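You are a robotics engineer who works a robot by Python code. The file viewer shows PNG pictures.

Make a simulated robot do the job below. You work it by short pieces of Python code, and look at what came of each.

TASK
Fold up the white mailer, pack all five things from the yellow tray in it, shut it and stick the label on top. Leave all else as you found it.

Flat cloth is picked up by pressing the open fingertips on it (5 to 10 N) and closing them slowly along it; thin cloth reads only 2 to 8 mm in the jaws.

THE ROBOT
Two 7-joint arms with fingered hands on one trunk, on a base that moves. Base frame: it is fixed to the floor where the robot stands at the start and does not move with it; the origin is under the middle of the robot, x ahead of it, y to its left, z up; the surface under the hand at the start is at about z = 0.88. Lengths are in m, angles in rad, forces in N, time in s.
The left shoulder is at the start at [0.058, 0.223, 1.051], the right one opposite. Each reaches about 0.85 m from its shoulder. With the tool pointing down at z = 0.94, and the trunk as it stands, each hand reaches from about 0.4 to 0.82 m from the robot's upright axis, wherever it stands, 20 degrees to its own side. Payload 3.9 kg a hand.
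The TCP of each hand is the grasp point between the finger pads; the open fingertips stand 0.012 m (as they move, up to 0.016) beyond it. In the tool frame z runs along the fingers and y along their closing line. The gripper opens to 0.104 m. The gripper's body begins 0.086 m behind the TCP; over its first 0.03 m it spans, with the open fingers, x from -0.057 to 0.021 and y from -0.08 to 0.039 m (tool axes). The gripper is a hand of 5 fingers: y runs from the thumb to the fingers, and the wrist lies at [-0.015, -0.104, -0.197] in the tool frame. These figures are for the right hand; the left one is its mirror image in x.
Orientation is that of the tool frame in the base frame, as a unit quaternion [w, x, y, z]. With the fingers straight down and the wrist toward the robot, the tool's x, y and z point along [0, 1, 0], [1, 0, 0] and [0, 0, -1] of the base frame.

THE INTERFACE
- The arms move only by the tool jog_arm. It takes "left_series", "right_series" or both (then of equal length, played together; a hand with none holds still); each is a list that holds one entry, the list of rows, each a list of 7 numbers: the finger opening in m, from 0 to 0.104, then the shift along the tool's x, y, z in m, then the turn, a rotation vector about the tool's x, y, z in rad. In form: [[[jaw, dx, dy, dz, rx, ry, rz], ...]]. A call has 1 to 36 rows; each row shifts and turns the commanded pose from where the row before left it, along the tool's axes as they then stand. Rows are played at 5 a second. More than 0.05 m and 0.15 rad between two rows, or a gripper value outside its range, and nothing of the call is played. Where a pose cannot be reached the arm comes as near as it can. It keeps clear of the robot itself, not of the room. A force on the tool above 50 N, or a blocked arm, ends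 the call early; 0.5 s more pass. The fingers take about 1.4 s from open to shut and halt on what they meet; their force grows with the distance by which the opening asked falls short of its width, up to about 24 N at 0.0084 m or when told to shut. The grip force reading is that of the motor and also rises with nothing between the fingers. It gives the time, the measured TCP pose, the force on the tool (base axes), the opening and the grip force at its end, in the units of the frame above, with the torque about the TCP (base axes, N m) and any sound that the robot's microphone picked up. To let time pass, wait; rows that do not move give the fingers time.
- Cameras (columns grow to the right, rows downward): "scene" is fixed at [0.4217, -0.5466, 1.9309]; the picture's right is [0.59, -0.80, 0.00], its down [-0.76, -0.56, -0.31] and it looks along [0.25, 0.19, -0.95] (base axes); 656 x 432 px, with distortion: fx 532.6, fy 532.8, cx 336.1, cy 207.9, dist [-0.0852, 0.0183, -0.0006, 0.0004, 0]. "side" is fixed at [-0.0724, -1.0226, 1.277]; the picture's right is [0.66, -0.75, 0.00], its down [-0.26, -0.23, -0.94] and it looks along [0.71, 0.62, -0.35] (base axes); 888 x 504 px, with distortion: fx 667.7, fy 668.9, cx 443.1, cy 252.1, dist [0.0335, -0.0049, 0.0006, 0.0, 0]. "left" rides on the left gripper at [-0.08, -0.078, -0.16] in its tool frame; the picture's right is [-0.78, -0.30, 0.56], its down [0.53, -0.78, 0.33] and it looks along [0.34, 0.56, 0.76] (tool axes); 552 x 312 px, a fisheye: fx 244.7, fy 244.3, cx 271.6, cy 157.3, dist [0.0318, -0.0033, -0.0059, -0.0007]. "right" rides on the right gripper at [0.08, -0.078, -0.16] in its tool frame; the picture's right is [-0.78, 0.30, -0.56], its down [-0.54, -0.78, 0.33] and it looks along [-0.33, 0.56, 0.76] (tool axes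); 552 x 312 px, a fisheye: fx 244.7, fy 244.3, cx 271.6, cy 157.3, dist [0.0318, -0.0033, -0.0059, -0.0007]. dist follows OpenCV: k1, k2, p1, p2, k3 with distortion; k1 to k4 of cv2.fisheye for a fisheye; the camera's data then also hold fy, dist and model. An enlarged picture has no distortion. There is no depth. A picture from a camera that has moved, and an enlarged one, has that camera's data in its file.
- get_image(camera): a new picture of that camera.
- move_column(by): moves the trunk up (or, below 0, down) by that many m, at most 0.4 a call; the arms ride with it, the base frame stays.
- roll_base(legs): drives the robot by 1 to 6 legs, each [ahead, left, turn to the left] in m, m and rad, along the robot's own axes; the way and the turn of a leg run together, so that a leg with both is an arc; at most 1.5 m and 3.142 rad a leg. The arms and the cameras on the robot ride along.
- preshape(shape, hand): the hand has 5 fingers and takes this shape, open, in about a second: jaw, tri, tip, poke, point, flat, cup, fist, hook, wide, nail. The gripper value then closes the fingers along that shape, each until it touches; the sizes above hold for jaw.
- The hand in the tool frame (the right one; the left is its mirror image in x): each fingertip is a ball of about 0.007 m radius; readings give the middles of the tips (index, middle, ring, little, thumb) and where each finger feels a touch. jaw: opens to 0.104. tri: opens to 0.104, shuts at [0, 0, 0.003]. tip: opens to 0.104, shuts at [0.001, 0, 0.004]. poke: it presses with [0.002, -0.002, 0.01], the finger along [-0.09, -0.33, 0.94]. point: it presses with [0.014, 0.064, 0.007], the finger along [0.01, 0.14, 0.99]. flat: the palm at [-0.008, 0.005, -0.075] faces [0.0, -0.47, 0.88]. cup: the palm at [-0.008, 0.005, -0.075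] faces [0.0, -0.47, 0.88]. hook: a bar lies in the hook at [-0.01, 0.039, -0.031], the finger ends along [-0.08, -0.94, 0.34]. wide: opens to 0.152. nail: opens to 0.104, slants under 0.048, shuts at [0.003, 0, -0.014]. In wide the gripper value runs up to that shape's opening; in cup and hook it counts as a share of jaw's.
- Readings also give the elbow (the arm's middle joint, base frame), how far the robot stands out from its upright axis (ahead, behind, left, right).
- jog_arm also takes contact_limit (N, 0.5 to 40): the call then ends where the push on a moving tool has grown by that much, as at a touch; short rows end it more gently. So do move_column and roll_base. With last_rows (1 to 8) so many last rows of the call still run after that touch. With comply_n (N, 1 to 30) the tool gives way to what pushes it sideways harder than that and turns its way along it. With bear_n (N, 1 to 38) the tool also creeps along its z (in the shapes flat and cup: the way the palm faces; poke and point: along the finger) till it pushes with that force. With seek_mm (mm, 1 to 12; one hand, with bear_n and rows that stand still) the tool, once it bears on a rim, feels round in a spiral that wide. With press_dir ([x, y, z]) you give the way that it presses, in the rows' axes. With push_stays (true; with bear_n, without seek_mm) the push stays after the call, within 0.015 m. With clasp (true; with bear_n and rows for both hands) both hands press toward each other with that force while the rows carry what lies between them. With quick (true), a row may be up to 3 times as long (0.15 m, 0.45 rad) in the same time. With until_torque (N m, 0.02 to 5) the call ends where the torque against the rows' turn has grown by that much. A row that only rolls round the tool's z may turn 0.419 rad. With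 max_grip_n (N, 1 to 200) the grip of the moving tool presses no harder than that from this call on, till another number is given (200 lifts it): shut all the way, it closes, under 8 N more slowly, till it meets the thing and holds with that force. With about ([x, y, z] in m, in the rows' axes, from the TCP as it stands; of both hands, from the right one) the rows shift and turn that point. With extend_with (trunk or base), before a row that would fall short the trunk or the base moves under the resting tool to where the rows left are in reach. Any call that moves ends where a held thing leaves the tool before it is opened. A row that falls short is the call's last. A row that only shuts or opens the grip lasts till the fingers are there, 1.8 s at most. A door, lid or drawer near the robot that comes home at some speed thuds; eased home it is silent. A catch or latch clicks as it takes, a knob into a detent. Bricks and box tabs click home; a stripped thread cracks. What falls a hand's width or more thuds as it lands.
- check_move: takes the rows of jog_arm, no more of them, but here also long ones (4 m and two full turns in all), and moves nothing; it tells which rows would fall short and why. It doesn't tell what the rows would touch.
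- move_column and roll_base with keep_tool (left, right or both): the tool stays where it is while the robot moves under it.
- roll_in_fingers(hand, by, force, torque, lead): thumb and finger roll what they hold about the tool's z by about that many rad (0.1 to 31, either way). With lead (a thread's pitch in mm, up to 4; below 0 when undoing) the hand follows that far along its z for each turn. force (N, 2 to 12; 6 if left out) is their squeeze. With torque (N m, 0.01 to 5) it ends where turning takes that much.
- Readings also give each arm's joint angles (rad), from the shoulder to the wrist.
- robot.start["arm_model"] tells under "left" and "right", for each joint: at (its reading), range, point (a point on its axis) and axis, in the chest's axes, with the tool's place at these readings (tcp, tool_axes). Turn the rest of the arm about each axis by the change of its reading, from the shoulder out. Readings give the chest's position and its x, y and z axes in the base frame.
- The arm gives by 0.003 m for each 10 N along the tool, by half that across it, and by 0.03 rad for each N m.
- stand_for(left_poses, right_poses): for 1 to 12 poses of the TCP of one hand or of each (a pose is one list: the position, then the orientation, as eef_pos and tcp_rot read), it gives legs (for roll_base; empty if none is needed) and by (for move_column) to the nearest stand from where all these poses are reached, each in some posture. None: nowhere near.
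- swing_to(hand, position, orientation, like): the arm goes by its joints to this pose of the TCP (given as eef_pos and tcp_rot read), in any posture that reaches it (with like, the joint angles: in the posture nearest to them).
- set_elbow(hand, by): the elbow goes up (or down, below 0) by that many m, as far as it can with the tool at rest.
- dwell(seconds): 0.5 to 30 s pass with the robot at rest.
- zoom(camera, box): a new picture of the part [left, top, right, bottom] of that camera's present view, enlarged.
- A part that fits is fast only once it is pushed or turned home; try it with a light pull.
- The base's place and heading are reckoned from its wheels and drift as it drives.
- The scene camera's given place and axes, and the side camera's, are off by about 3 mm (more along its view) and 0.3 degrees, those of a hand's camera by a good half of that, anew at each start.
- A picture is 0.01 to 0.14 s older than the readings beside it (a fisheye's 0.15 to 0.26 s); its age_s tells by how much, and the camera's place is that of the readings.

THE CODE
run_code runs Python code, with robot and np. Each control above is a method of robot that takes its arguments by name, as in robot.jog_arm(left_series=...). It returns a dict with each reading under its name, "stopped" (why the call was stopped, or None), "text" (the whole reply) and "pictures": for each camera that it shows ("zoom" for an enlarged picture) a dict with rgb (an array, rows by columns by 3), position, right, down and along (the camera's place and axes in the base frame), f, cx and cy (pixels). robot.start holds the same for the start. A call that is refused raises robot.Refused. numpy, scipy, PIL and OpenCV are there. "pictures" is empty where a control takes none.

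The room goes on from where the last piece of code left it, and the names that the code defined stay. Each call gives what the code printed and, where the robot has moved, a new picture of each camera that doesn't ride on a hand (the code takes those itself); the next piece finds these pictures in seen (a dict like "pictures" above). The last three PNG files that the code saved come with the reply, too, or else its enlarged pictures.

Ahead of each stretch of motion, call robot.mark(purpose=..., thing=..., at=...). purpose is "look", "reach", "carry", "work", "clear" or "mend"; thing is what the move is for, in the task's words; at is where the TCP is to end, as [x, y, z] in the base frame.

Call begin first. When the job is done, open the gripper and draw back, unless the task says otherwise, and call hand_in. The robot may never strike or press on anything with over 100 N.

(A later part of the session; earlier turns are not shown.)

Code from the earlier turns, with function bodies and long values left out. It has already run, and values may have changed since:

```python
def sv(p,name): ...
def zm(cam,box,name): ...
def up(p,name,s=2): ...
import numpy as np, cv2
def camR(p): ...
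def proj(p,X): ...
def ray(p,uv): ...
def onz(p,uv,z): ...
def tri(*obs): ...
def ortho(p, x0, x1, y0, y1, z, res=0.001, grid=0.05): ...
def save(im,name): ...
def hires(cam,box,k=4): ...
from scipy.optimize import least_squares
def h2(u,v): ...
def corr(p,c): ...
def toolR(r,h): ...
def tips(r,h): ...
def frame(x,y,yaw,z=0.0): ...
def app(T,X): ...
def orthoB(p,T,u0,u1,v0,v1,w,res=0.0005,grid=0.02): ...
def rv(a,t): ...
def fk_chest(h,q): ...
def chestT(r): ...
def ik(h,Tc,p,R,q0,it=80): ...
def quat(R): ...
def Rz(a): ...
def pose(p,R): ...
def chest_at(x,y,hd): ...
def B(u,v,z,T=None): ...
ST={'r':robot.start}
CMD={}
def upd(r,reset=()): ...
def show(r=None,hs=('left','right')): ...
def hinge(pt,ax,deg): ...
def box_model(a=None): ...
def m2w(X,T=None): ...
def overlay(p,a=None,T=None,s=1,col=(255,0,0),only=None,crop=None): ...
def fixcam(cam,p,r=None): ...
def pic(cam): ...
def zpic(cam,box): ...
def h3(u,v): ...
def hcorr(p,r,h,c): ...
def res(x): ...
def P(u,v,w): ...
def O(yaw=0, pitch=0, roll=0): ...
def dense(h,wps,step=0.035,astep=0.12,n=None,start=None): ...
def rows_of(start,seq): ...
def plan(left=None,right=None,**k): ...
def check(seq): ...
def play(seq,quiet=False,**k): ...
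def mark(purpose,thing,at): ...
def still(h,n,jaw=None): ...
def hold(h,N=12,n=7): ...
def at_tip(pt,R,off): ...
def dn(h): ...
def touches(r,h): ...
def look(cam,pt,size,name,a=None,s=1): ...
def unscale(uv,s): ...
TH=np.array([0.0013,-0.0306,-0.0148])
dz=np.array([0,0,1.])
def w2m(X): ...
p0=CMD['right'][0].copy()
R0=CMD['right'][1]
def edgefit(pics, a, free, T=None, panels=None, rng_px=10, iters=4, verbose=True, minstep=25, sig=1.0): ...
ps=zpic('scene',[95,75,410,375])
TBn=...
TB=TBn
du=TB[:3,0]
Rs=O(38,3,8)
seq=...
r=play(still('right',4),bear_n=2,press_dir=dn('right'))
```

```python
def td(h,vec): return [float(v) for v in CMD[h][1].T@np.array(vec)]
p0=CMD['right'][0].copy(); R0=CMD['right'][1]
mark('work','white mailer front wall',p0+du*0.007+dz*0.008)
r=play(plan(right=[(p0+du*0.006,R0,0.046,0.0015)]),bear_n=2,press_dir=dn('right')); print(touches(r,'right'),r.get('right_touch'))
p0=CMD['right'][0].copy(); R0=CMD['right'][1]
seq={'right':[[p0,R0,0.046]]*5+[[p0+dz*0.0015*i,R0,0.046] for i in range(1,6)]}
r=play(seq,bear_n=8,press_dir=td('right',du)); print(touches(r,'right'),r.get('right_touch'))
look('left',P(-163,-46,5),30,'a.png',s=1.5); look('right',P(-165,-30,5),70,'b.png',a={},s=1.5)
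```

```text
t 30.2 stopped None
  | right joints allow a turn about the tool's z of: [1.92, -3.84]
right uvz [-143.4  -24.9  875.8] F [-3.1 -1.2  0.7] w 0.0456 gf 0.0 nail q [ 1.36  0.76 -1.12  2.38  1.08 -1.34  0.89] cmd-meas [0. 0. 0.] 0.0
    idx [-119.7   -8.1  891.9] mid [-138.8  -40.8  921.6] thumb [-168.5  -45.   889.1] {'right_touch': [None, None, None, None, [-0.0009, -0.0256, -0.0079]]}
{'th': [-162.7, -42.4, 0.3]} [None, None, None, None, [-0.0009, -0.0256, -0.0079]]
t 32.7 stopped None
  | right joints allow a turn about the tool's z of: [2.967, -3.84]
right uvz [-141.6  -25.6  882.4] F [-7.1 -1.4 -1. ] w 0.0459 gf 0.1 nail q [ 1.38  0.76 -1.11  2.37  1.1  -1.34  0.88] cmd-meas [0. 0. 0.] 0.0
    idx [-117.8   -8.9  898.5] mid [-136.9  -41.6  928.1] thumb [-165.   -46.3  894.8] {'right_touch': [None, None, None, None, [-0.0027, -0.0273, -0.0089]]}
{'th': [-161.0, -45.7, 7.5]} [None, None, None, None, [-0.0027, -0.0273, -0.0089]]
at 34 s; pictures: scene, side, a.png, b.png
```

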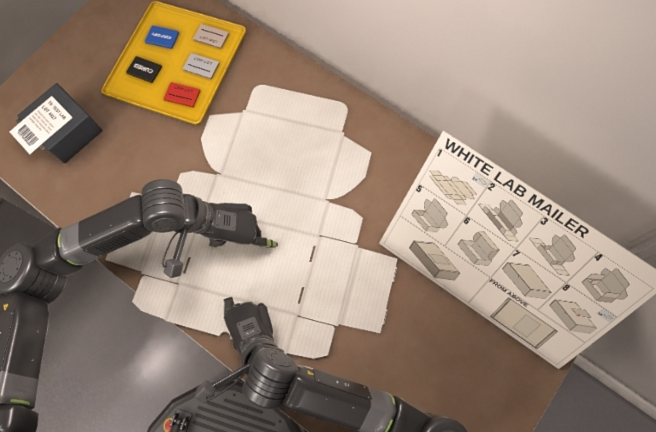

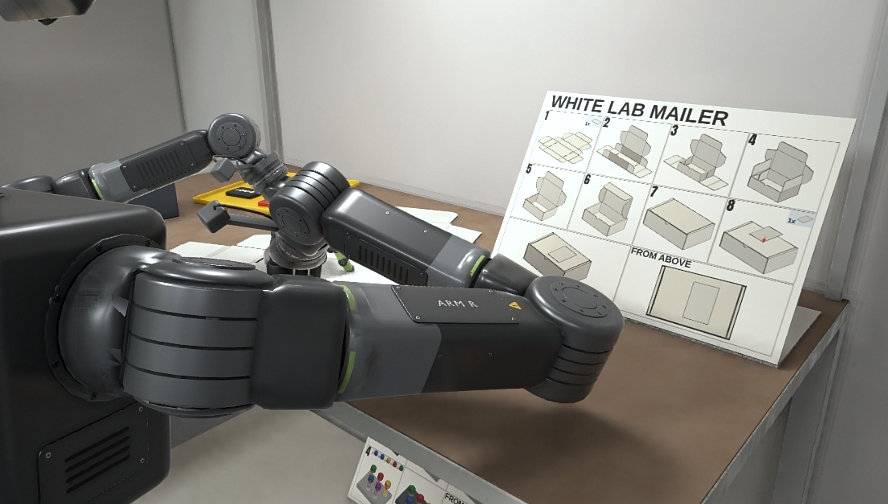

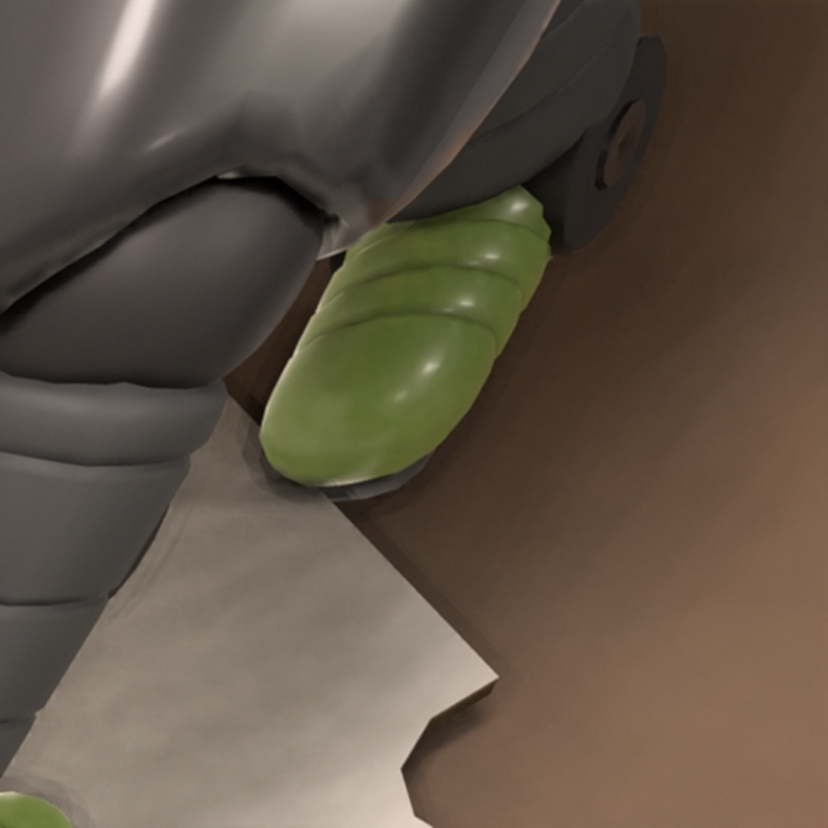

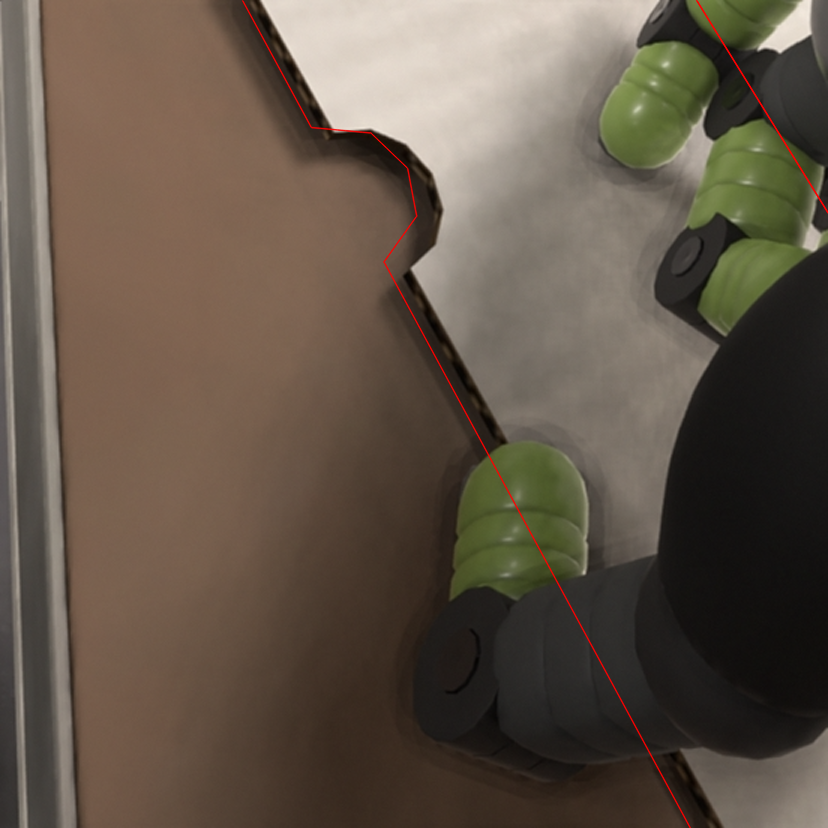

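```python
def arc_rows(h,th0,th1,n,rad,e1):
    # e1: horizontal unit vector from the hinge toward the flat panel's free edge
    p0,R0,j=CMD[h]; c=lambda t: rad*(np.cos(np.radians(t))*e1+np.sin(np.radians(t))*dz)
    return {h:[[p0+c(t)-c(th0),R0,j] for t in np.linspace(th0,th1,n+1)[1:]]}
def pdir(h,t,e1): return td(h,-(np.cos(np.radians(t))*e1+np.sin(np.radians(t))*dz))
mark('work','white mailer front wall',P(-70,-26,72))
r=play(arc_rows('right',5.5,45,10,0.079,-du),bear_n=7,press_dir=pdir('right',25,-du)); print(touches(r,'right'),r.get('right_touch'))
t=touches(r,'right')
if 'th' in t:
    r=play(arc_rows('right',45,85,9,0.079,-du),bear_n=6,press_dir=pdir('right',62,-du)); print(touches(r,'right'),r.get('right_touch'))
save(overlay(pic('left'),{'f':85},s=2),'a.png'); save(overlay(pic('right'),{'f':85},s=2),'b.png')
```

```text
t 36.4 stopped None
  | right joints allow a turn about the tool's z of: [2.967, -3.665]
right uvz [-116.2  -26.5  929.9] F [-5.1 -2.1 -0.4] w 0.0451 gf 0.1 nail q [ 1.49  0.71 -1.04  2.26  1.25 -1.4   0.83] cmd-meas [0. 0. 0.] 0.0
    idx [-92.5  -9.7 946. ] mid [-111.5  -42.5  975.6] thumb [-138.   -46.6  943.7] {'right_touch': [None, None, None, None, [-0.0034, -0.0243, -0.0078]]}
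{'th': [-132.9, -45.1, 54.0]} [None, None, None, None, [-0.0034, -0.0243, -0.0078]]
t 38.8 stopped None
  | right joints allow a turn about the tool's z of: [2.967, -3.316]
right uvz [-66.7 -24.9 950.2] F [-2.9  0.7 -0.8] w 0.0452 gf 0.1 nail q [ 1.54  0.66 -1.02  2.07  1.3  -1.39  0.69] cmd-meas [0. 0. 0.] 0.0
    idx [-42.9  -8.1 966.2] mid [-61.9 -40.9 995.9] thumb [-89.7 -45.8 963.5] {'right_touch': [None, None, None, None, [-0.0032, -0.0246, -0.0076]]}
{'th': [-83.8, -43.6, 74.1]} [None, None, None, None, [-0.0032, -0.0246, -0.0076]]
at 40 s; pictures: scene, side, a.png, b.png
```

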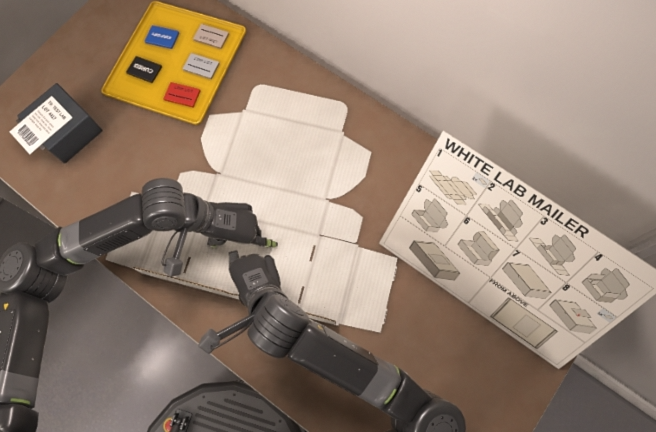

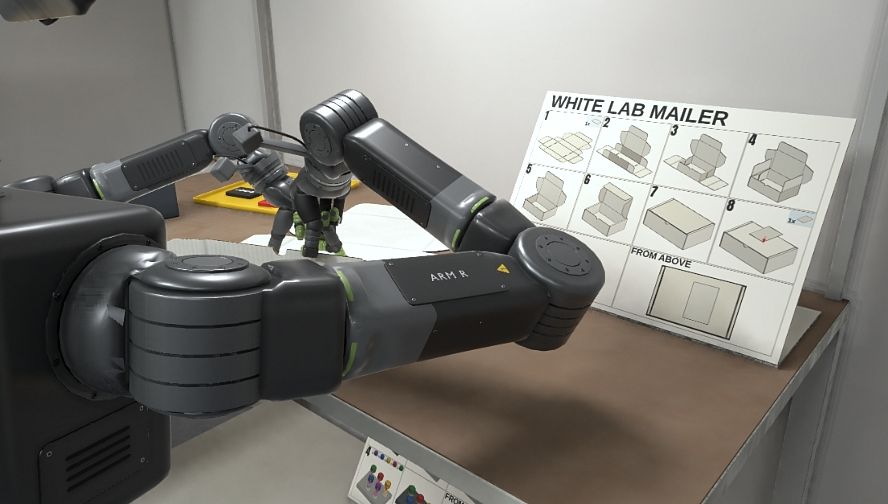

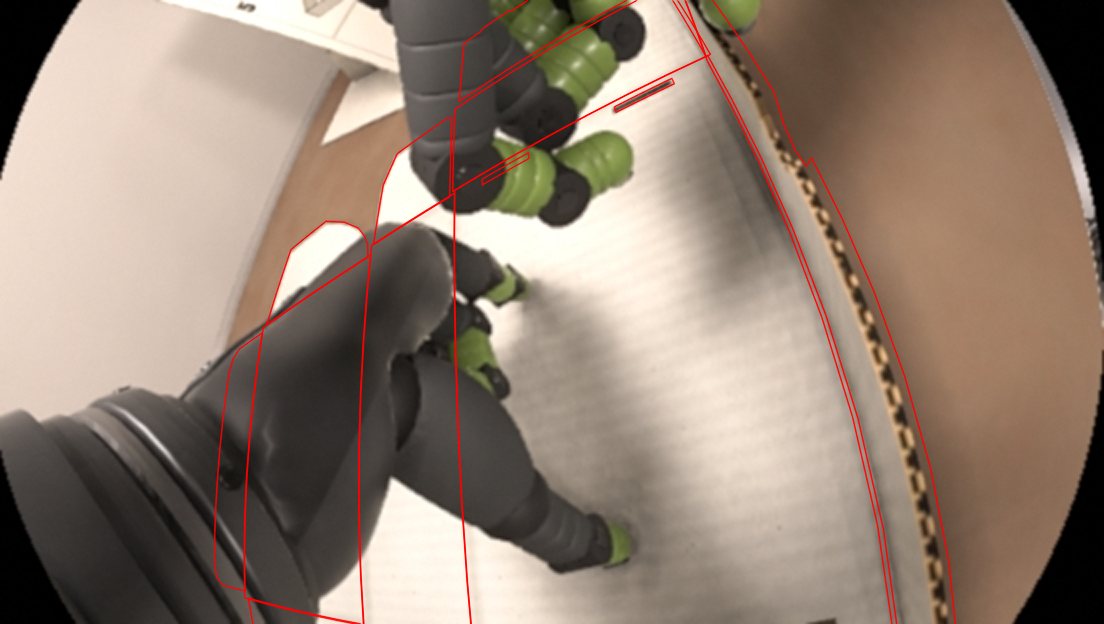

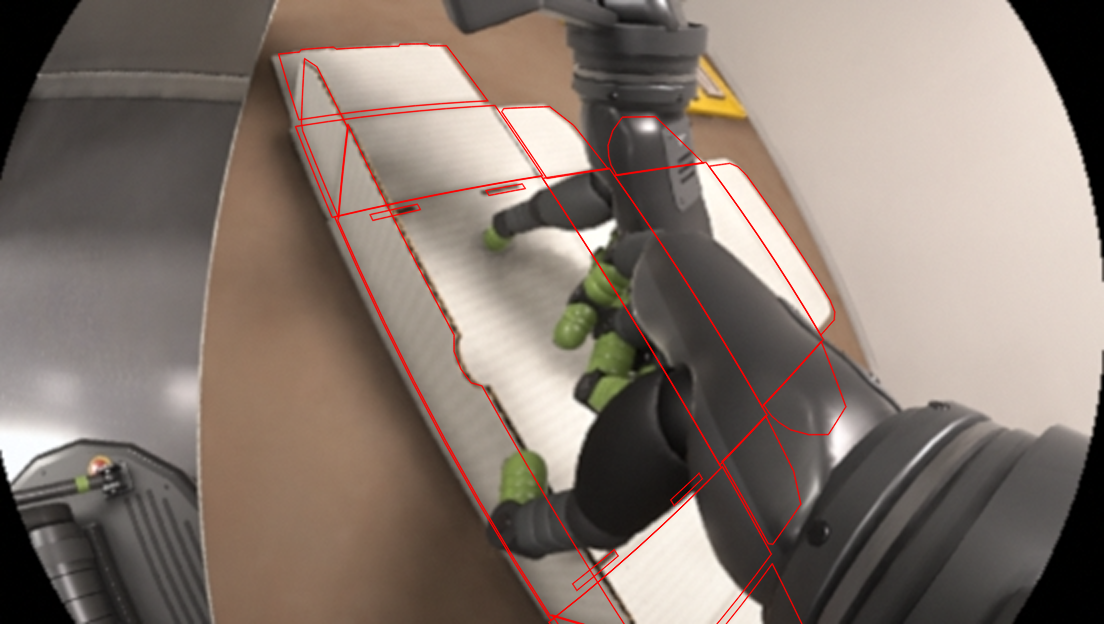

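```python
CMD['right'][0]=CMD['right'][0]+du*0.002
NL=np.array([-0.0032,-0.0246,-0.0076])   # nail's leading corner, right tool frame
def fw(th,r,v,off=2.0):  # point on the front wall's outer face
    t=np.radians(th); return P(-81.5-r*np.cos(t)-off*np.sin(t),v,-1.5+r*np.sin(t)-off*np.cos(t))
Ra=O(33,3,8); Rb=O(28,3,8)
mark('work','white mailer front wall',at_tip(fw(120,68,-102),Rb,NL))
r=play(plan(right=[(at_tip(fw(96,70,-85),Ra,NL),Ra,0.046,0.01),(at_tip(fw(108,68,-100),Rb,NL),Rb,0.046,0.008),(at_tip(fw(120,68,-102),Rb,NL),Rb,0.046,0.005)])); print(touches(r,'right'))
pA=pic('right'); save(overlay(pA,{'f':118},s=2),'a.png')
mark('clear','white mailer front wall',at_tip(fw(84,68,-102),Rb,NL))
r=play(plan(right=[(at_tip(fw(102,68,-102),Rb,NL),Rb,0.046,0.008),(at_tip(fw(84,68,-102),Rb,NL),Rb,0.046,0.008)])); print(touches(r,'right'))
pB=pic('right'); save(overlay(pB,{'f':90},s=2),'b.png'); save(overlay(pic('left'),{'f':90},s=2),'c.png')
```

```text
t 42.5 stopped None
  | right joints allow a turn about the tool's z of: [2.967, -3.316]
right uvz [-30.9 -86.2 937. ] F [-2.3  2.1  1.9] w 0.0451 gf 0.1 nail q [ 1.48  0.79 -1.    2.04  1.24 -1.36  0.69] cmd-meas [ 1.7 -0.3 -2.4] 0.2
    idx [ -4.7 -73.9 953.3] mid [ -29.4 -102.9  982.7] thumb [ -57.2 -101.3  950. ] {'right_touch': [None, None, None, None, [-0.003, -0.0244, -0.007]]}
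{'th': [-50.9, -101.3, 60.2]}
t 44.4 stopped None
  | right joints allow a turn about the tool's z of: [2.793, -3.491]
right uvz [-72.  -87.3 942.4] F [-1.1  1.3  0.6] w 0.0458 gf 0.0 nail q [ 1.47  0.84 -0.97  2.19  1.26 -1.4   0.78] cmd-meas [ 1.4  0.7 -0.3] 0.3
    idx [-45.8 -74.9 958.7] mid [ -70.5 -103.9  988.1] thumb [ -99.5 -103.3  955.6] {'right_touch': [None, None, None, None, [-0.0017, -0.0248, -0.0162]]}
{'th': [-92.8, -102.7, 74.8]}
at 45 s; pictures: scene, side, a.png, b.png, c.png
```

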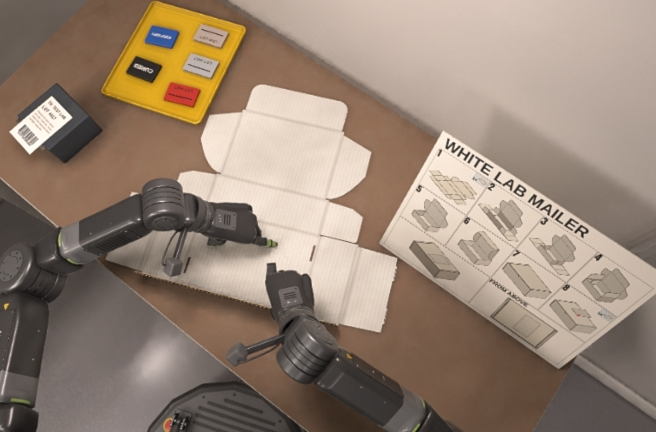

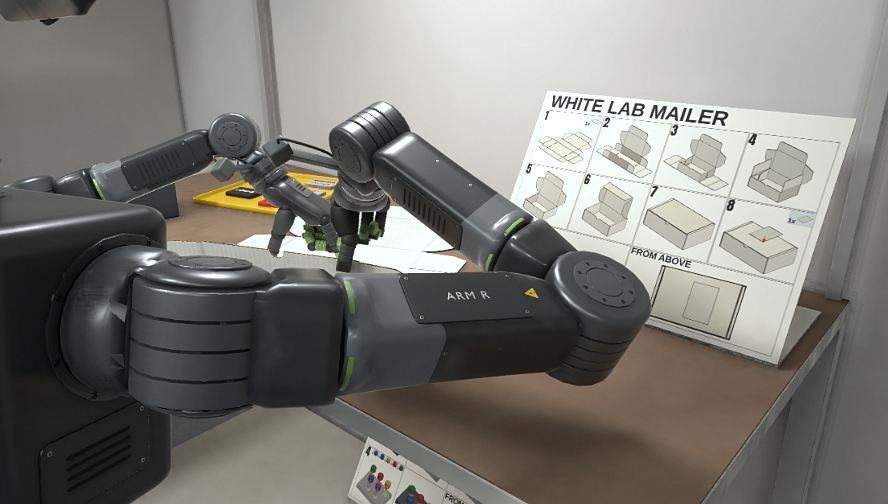

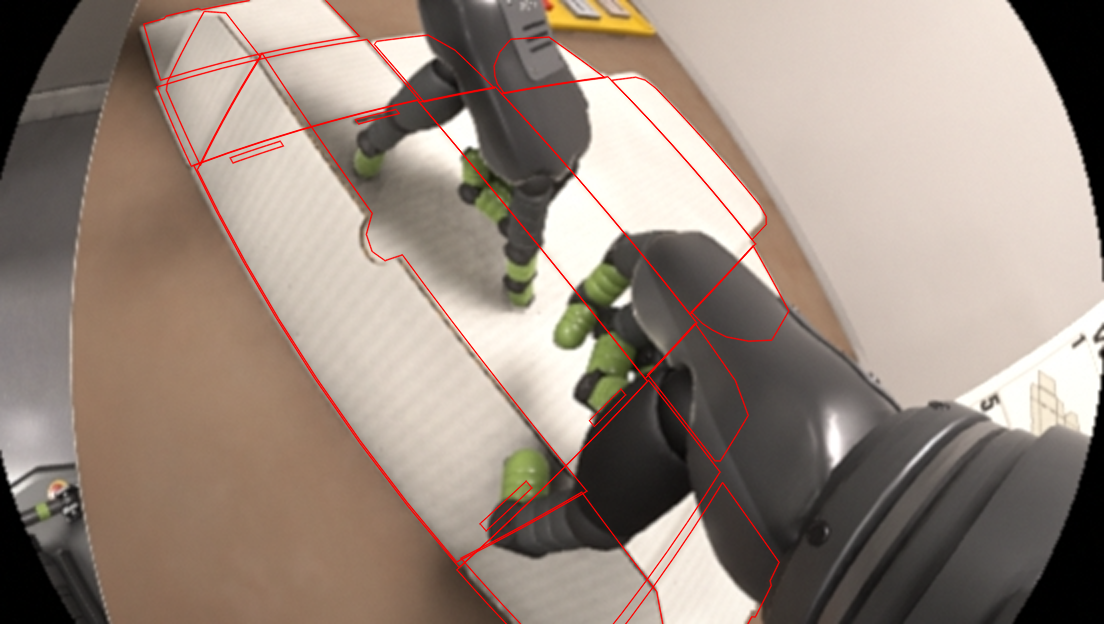

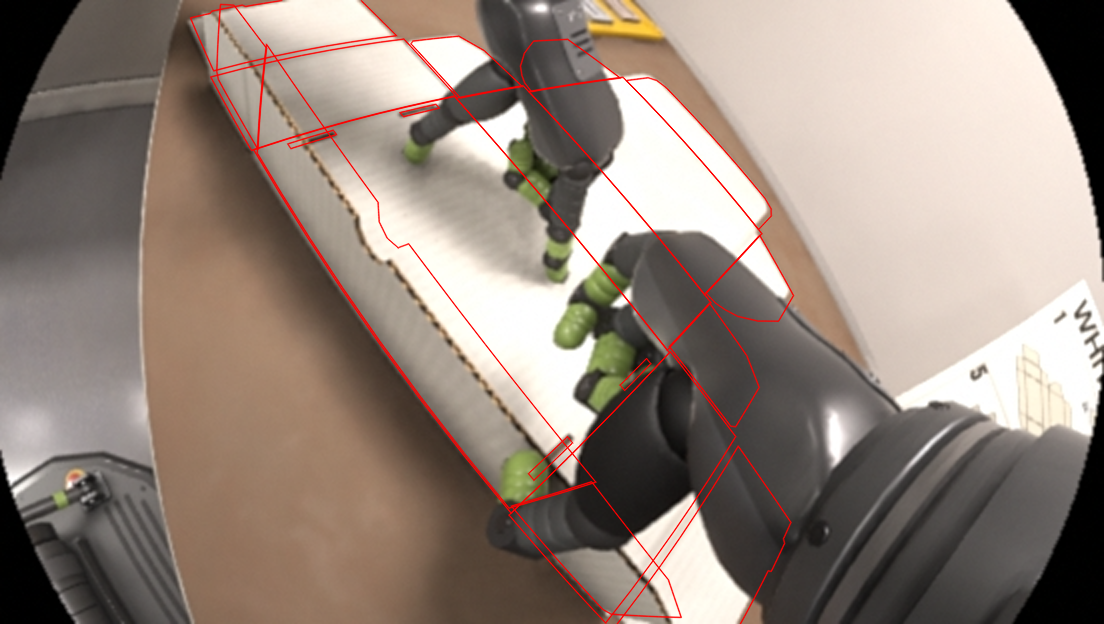

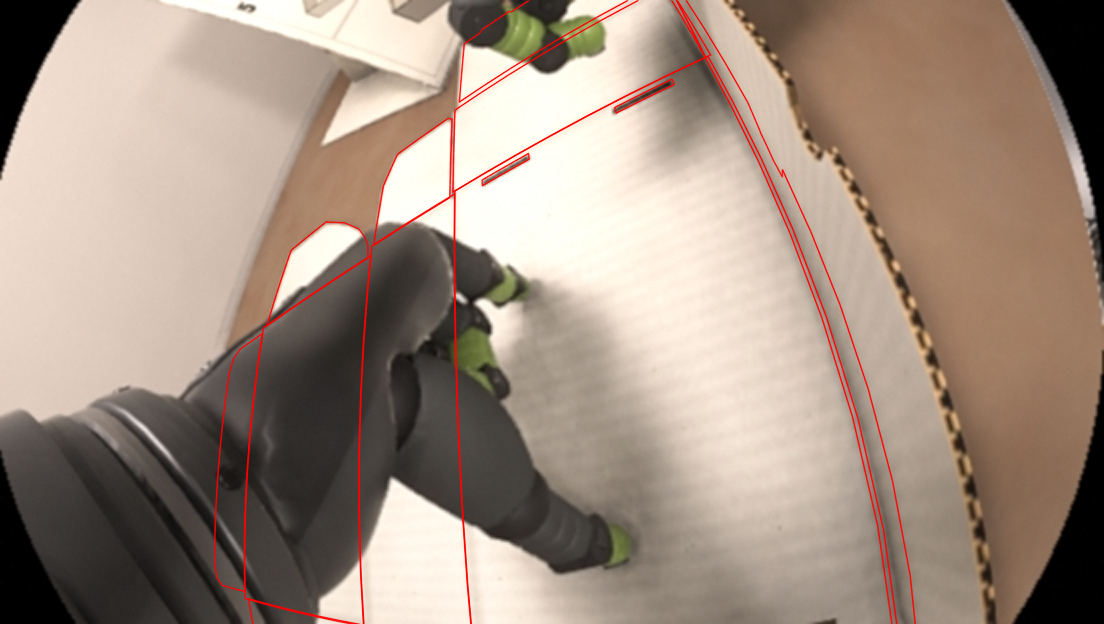

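```python
def meanF(r,h): return np.round(TB[:3,:3].T@np.array(r.get(h+'_mean force',r[h+'_contact_force'])),2)
r=upd(robot.dwell(seconds=2)); print(meanF(r,'right'),meanF(r,'left'),touches(r,'right')); print(r['text'])
```

```text
[-1.32 -0.11 -0.27] [ 2.31  2.17 22.62] {'th': [-93.1, -102.8, 74.8]}
clock: 49.2
left_eef_pos: [0.526, -0.2448, 0.8906]
left_tcp_rot: [-0.004, 0.953, 0.302, -0.001]
left_contact_force: [1.3, 2.7, 22.9]
left_mean force: [1.4, 2.84, 22.62]
left_still pressing with: 22
left_wrist_torque: [0.31, 0.21, -0.06]
left_gripper_width: 0.0945
left_gripper_force: 0.0
left_shape: nail
left_fingertips: [[0.0, 0.0609, 0.0], [0.0091, -0.004, -0.0468], [0.0245, -0.0071, -0.0549], [0.0358, -0.0075, -0.0625], [-0.0006, -0.0606, 0.0004]]
left_touch: [[-0.0001, 0.0605, 0.0069], -, -, -, [-0.0033, -0.066, 0.0075]]
left_joint angles: [1.503, 0.414, -1.103, 1.497, 1.499, -1.306, -0.295]
left_elbow: [0.2385, 0.008, 0.9908]
right_eef_pos: [0.4737, -0.38, 0.9426]
right_tcp_rot: [-0.055, 0.352, 0.933, 0.051]
right_contact_force: [-0.9, -0.3, -0.7]
right_mean force: [-1.2, -0.57, -0.27]
right_wrist_torque: [0.01, -0.04, -0.03]
right_gripper_width: 0.046
right_gripper_force: 0.0
right_shape: nail
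right_fingertips: [[0.0007, 0.0298, -0.0147], [-0.0089, -0.0039, -0.0477], [-0.0249, -0.0069, -0.0555], [-0.0372, -0.0071, -0.0622], [0.0007, -0.031, -0.015]]
right_touch: [-, -, -, -, [-0.0017, -0.0252, -0.016]]
right_joint angles: [1.473, 0.843, -0.967, 2.185, 1.262, -1.403, 0.784]
right_elbow: [0.4283, -0.7696, 1.0034]
trunk travel left (down, up): [-0.175, 0.216]
robot x, y, heading: [0.0131, -0.4315, 0.333]
stands out: [0.613, 0.424, 0.416, 0.532]
chest position: [0.0293, -0.4257, 1.0583]
chest axes: [[0.9319, 0.3231, -0.1649], [-0.3276, 0.9448, 0.0004], [0.156, 0.0536, 0.9863]]
at 49 s; pictures: scene, side
```

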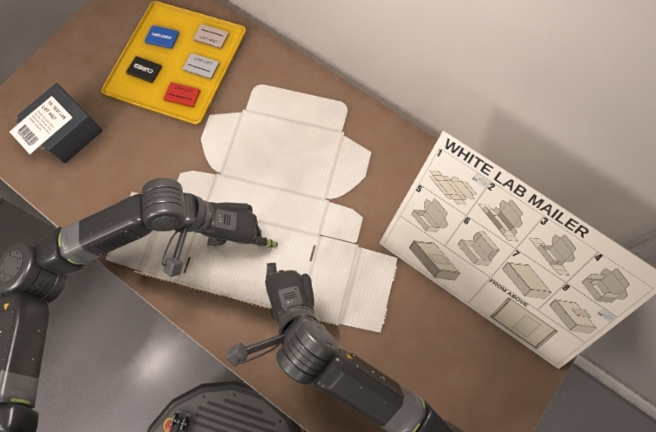

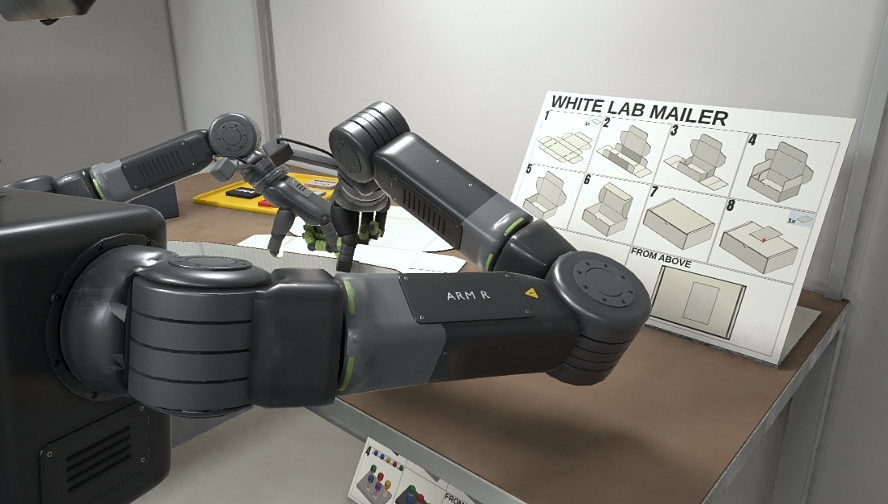

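```python
mark('work','white mailer front wall',at_tip(fw(162,66,-102),Rb,NL))
r=play(plan(right=[(at_tip(fw(t,67,-102),Rb,NL),Rb,0.046,0.012) for t in (100,115)]),quiet=True)
seq=plan(right=[(at_tip(fw(t,66,-102),Rb,NL),Rb,0.046,0.005) for t in (130,146,162)]); seq['right']+= [seq['right'][-1]]*4
r=play(seq,contact_limit=7); print(touches(r,'right'),meanF(r,'right'))
save(overlay(pic('right'),{'f':160},s=2),'a.png'); save(overlay(pic('left'),{'f':160},s=2),'b.png')
```

```text
t 53.0 stopped stopped in row 9 (right hand): the force on the tool changed by as much as was asked; the commanded pose now lies on the row's line, as far along as the tool got
  | right joints allow a turn about the tool's z of: [2.967, -3.316]
  | stopped in row 9 (right hand): the force on the tool changed by as much as was asked; the commanded pose now lies on the row's line, as far along as the tool got
right uvz [-12.6 -85.6 921.6] F [-3.7  1.   3.8] w 0.0464 gf 0.1 nail q [ 1.44  0.77 -1.    1.98  1.21 -1.33  0.64] cmd-meas [0. 0. 0.] 0.0
    idx [ 13.6 -73.3 937.9] mid [ -11.1 -102.3  967.3] thumb [ -40.2 -100.9  933.2] {'right_touch': [None, None, None, None, [-0.0022, -0.026, -0.0056]]}
{'th': [-34.5, -100.5, 43.4]} [-3.7   0.96  3.8 ]
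at 54 s; pictures: scene, side, a.png, b.png
```

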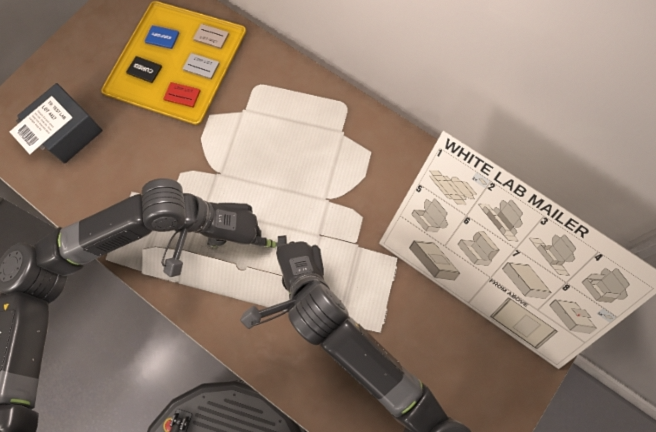

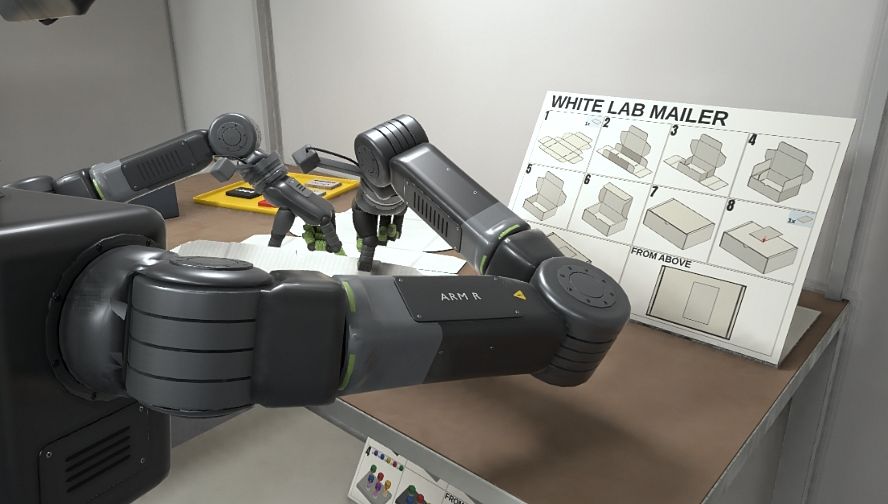

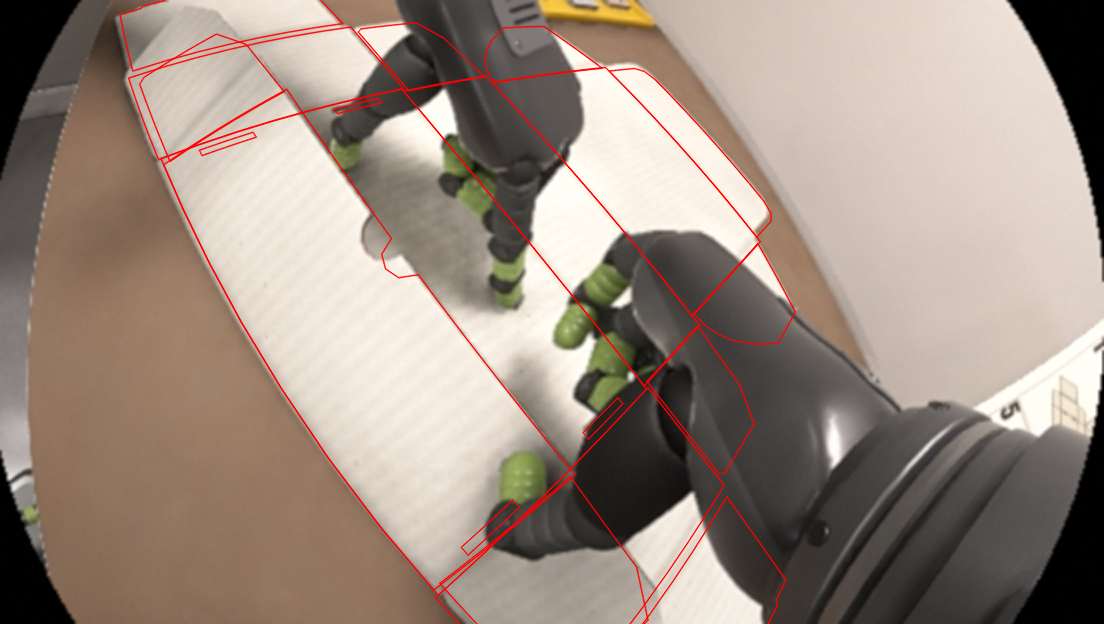

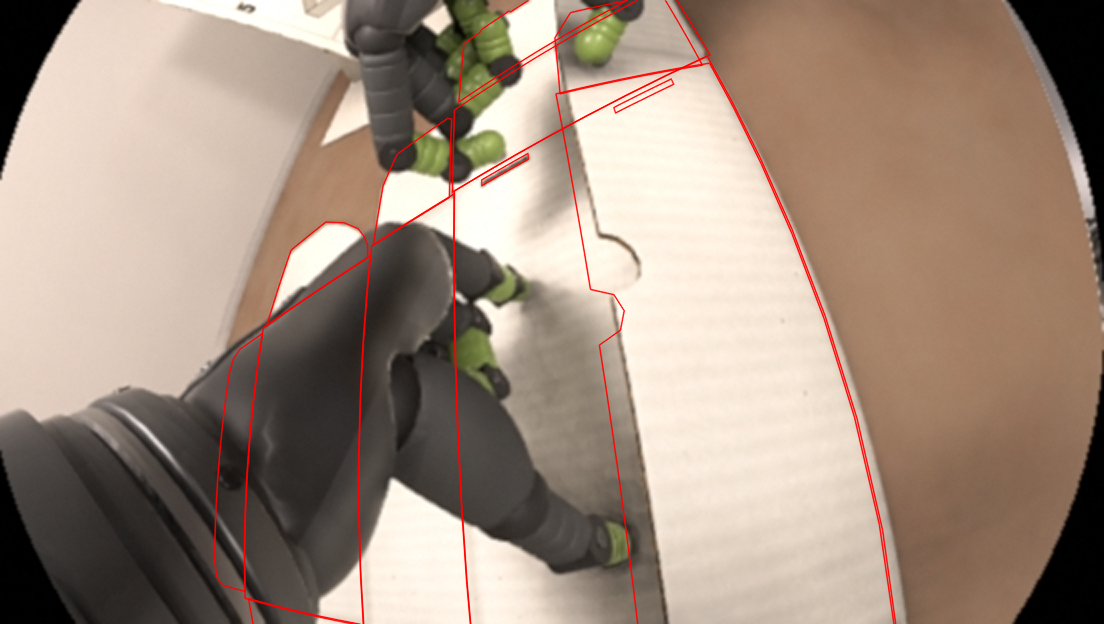

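```python
def fang(t): return round(float(np.degrees(np.arctan2(t[2]+1.5,-(t[0]+81.5)))),1), round(float(np.hypot(t[2]+1.5,t[0]+81.5)),1)
def fM(r):
    t=touches(r,'right').get('th'); f=meanF(r,'right')
    if t is None: return None,f
    return fang(t),f,round(-((t[2]+1.5)*f[0]-(t[0]+81.5)*f[2])/1000,3)
mark('work','white mailer front wall',at_tip(fw(129,66,-102),Rb,NL))
play(plan(right=[(at_tip(fw(129,66,-102),Rb,NL),Rb,0.046,0.005)]),quiet=True)
for s in (1.5,3,3): r=upd(robot.dwell(seconds=s)); print(r['clock'],fM(r))
```

```text
56.5 ((128.1, 65.2), array([-0.99,  0.14,  1.85]), np.float64(0.125))
59.6 ((127.5, 64.9), array([-1.86,  0.39,  1.55]), np.float64(0.157))
62.7 ((128.1, 64.9), array([-1.49,  0.59,  1.73]), np.float64(0.145))
at 63 s; pictures: scene, side
```

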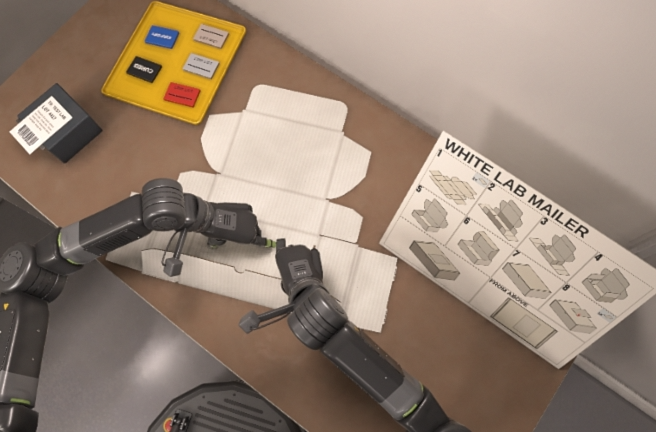

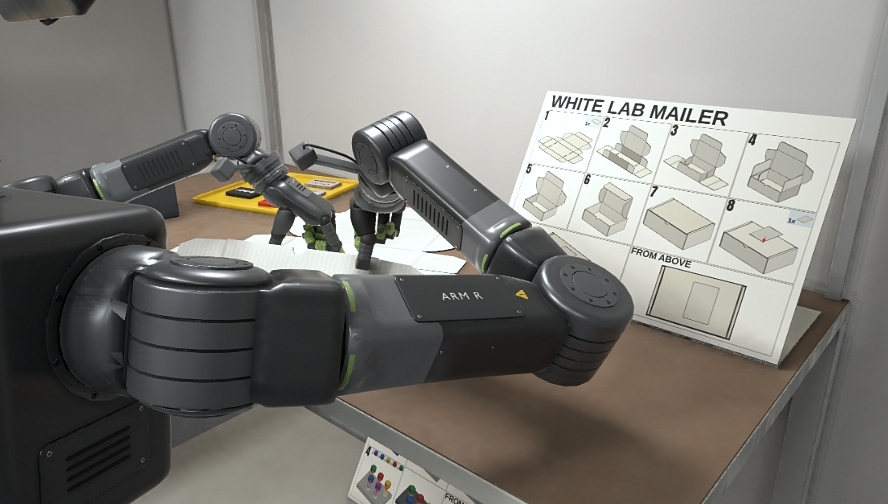

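```python
mark('clear','white mailer front wall',at_tip(fw(58,66,-102),Rb,NL))
seq=plan(right=[(at_tip(fw(t,66,-102),Rb,NL),Rb,0.046,0.009) for t in (110,92,75,58)]); seq['right']+= [seq['right'][-1]]*4
r=play(seq); print(fM(r),touches(r,'right'))
save(overlay(pic('right'),{'f':60},s=2),'a.png'); save(overlay(pic('left'),{'f':60},s=2),'b.png')
```

```text
t 65.7 stopped None
  | right joints allow a turn about the tool's z of: [2.793, -3.665]
right uvz [-97.3 -89.1 930.1] F [0.1 0.9 0.6] w 0.0445 gf 0.0 nail q [ 1.42  0.88 -0.95  2.29  1.23 -1.41  0.84] cmd-meas [-0.9  2.5 -0.5] 0.3
    idx [-71.  -76.8 946.4] mid [ -95.8 -105.8  975.8] thumb [-125.3 -104.2  943.2] {}
(None, array([-0.09, -0.2 , -0.29])) {}
at 67 s; pictures: scene, side, a.png, b.png
```

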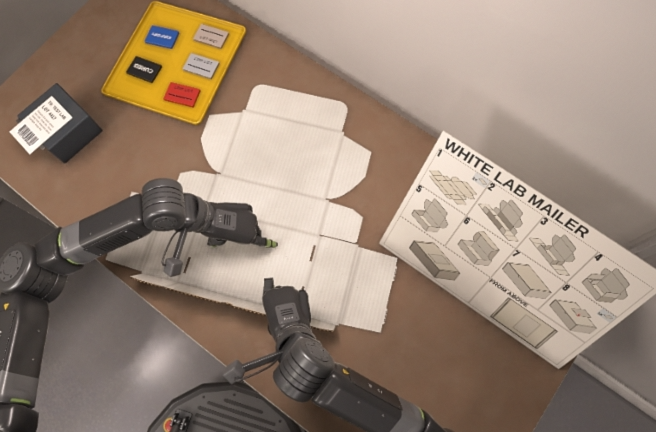

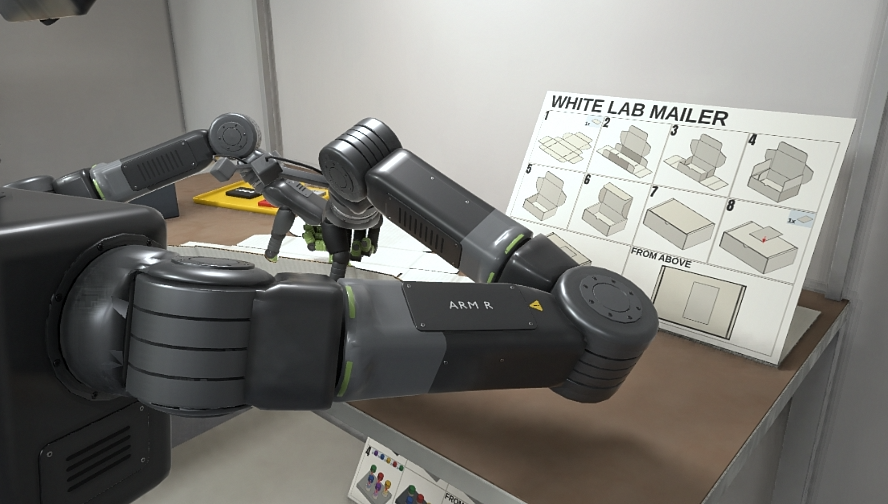

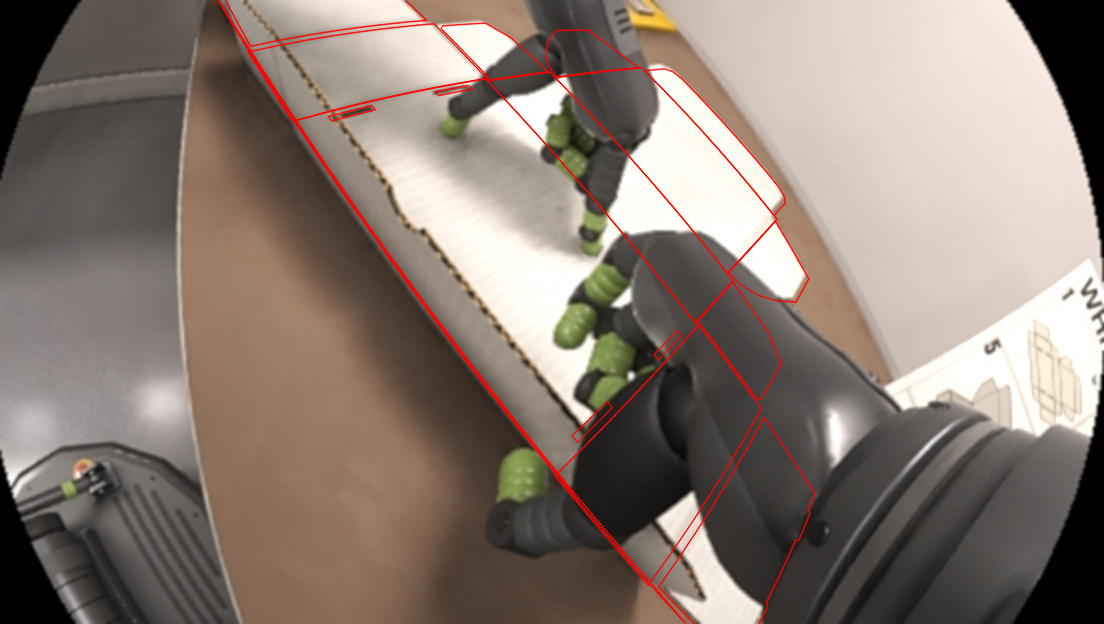

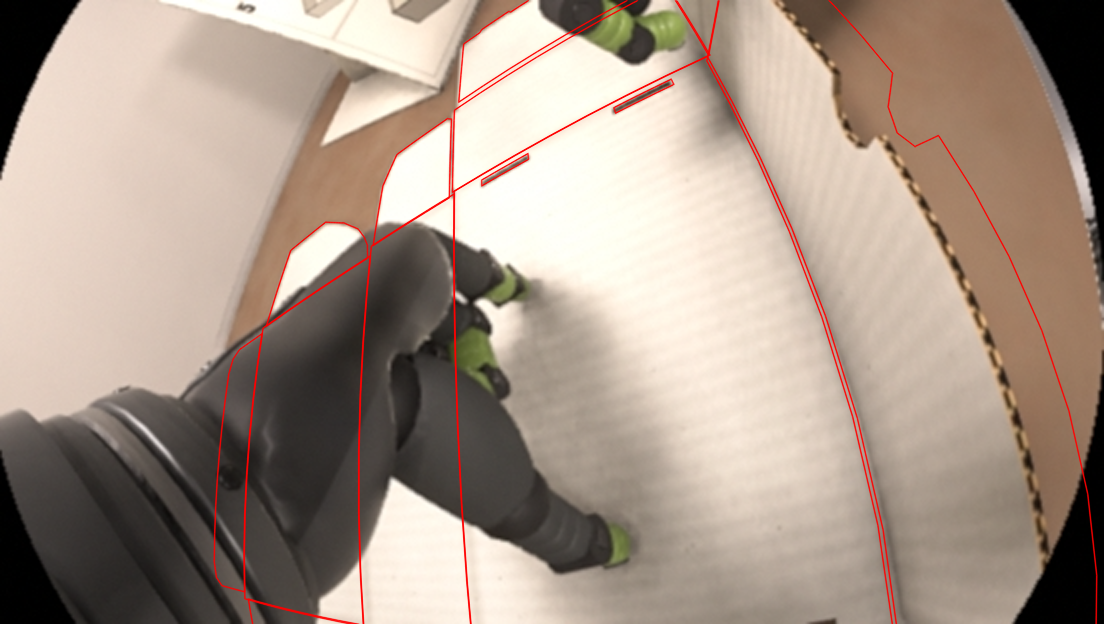

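```python
pl=pic('left'); pr=pic('right')
X,e=tri((pl,h2(881,138)),(pr,h2(388,184))); print(w2m(X),e,fang(w2m(X)))
def fitpts(obs,a,free,T=None):
    # obs: (picture, panel, (u,v[,w]), pixel)
    T=TB if T is None else T; y0=np.degrees(np.arctan2(T[1,0],T[0,0]))
    x0=[{'x':T[0,3],'y':T[1,3],'yaw':y0}.get(k,a.get(k,0.)) for k in free]
    def un(x):
        d=dict(zip(free,x)); aa=dict(a); aa.update({k:float(v) for k,v in d.items() if k not in('x','y','yaw')})
        return frame(d.get('x',T[0,3]),d.get('y',T[1,3]),np.radians(d.get('yaw',y0))),aa
    def rs(x):
        TT,aa=un(x); M=box_model(aa)
        return np.concatenate([(proj(p,m2w(app(M[k][0],(list(m)+[0])[:3]),TT))-uv)*1000/p['f']*np.linalg.norm(m2w(app(M[k][0],(list(m)+[0])[:3]),TT)-p['position']) for p,k,m,uv in obs])
    so=least_squares(rs,x0,x_scale=[0.001 if k in 'xy' else 0.5 for k in free],loss='soft_l1'); print(dict(zip(free,np.round(so.x,4).tolist())),'res mm',np.round(np.hypot(*so.fun.reshape(-1,2).T),1)); return un(so.x)
fitpts([(pl,'f',(-160,11),h2(878,139)),(pr,'f',(-160,11,-3),h2(387,185))],{'f':70},['f'])
```

```text
[-104.3803422    10.3460119    73.08700757] [7.972588974612316e-05, 7.972588974611808e-05] (72.9, 78.0)
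{'f': 73.1703} res mm [0.4 1.1]
at 69 s; pictures: none, as the robot has not moved
```

```python
A={'f':73.0}
def onp(a,k,m): return m2w(app(box_model(a)[k][0],m))
THO=np.array([0.0005,-0.0597,0.002])   # thumb centre when wide open
def ear_pt(a,k,phi,al=52,r=48,off=9.5):
    aa=dict(a); aa[k]=phi; d=-1 if k[1]=='f' else 1; s=1 if k[2]=='l' else -1
    return onp(aa,k,(d*(81.5+r),s*(122.5+al),-1.5-off))
upd(ST['r'],['right']); CMD['right'][2]=0.046
wps=[(at_tip(P(-128,-140,54),O(24,2,5),THO*0.75+TH*0.25),O(24,2,5),0.09,0.016),(at_tip(ear_pt(A,'efr',-8),O(18),THO),O(18),0.104,0.016)]
for ph in (15,40,65,90,115,140,160):
    Rk=O(np.interp(ph,[0,120],[18,-10])); wps.append((at_tip(ear_pt(A,'efr',ph),Rk,THO),Rk,0.104,0.014))
    print(ph,np.round(w2m(ear_pt(A,'efr',ph))))
seq=plan(right=wps); check(seq);
```

```text
15 [ -91. -175.   46.]
40 [ -71. -168.   52.]
65 [ -54. -153.   57.]
90 [ -46. -132.   60.]
115 [ -47. -109.   59.]
140 [-57. -89.  56.]
160 [-70. -77.  52.]
16 rows; every row is in reach
right fingertips at the last pose, as now bent (base frame): [[0.56, -0.352, 0.948], [0.528, -0.368, 0.981], [0.528, -0.384, 0.989], [0.53, -0.396, 0.996], [0.5, -0.363, 0.949]]
at 71 s; pictures: scene, side
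```

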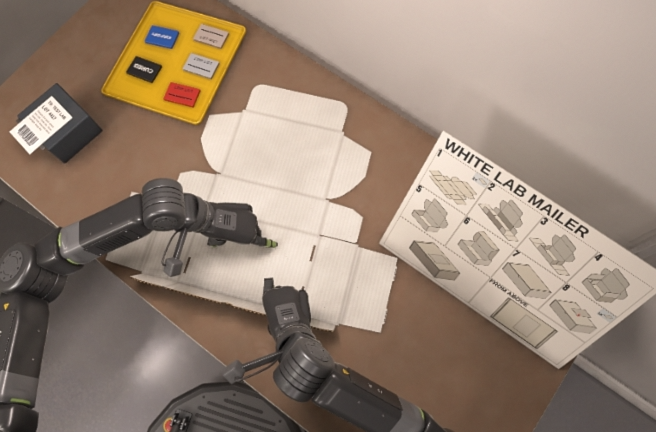

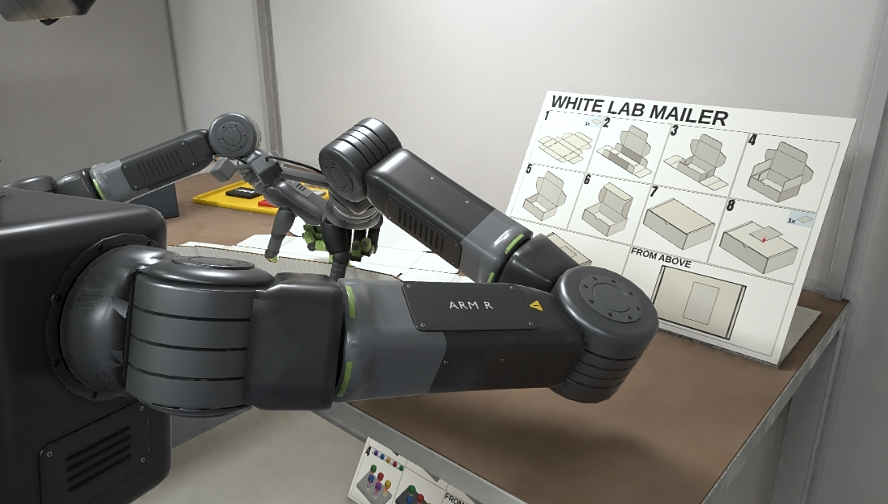

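```python
mark('work','white mailer front right ear',seq['right'][-1][0])
r=play(seq); print(touches(r,'right'))
save(overlay(pic('left'),dict(A,efr=140),s=2),'a.png'); save(overlay(pic('right'),dict(A,efr=140),s=2),'b.png')
```

```text
t 74.7 stopped None
  | right joints allow a turn about the tool's z of: [2.269, -3.84]
right uvz [-11.9 -85.2 935.2] F [-0.7 -0.9  1.3] w 0.0938 gf 0.0 nail q [ 1.69  0.57 -1.25  1.98  1.   -1.79  1.39] cmd-meas [ 0.6 -2.6  1. ] 0.4
    idx [ 45.4 -95.1 932.9] mid [-17.2 -93.5 982.9] thumb [-66.2 -72.9 933.7] {'right_touch': [None, None, None, None, [0.0051, -0.05, 0.0046]]}
{'th': [-60.4, -71.7, 48.7]}
at 75 s; pictures: scene, side, a.png, b.png
```

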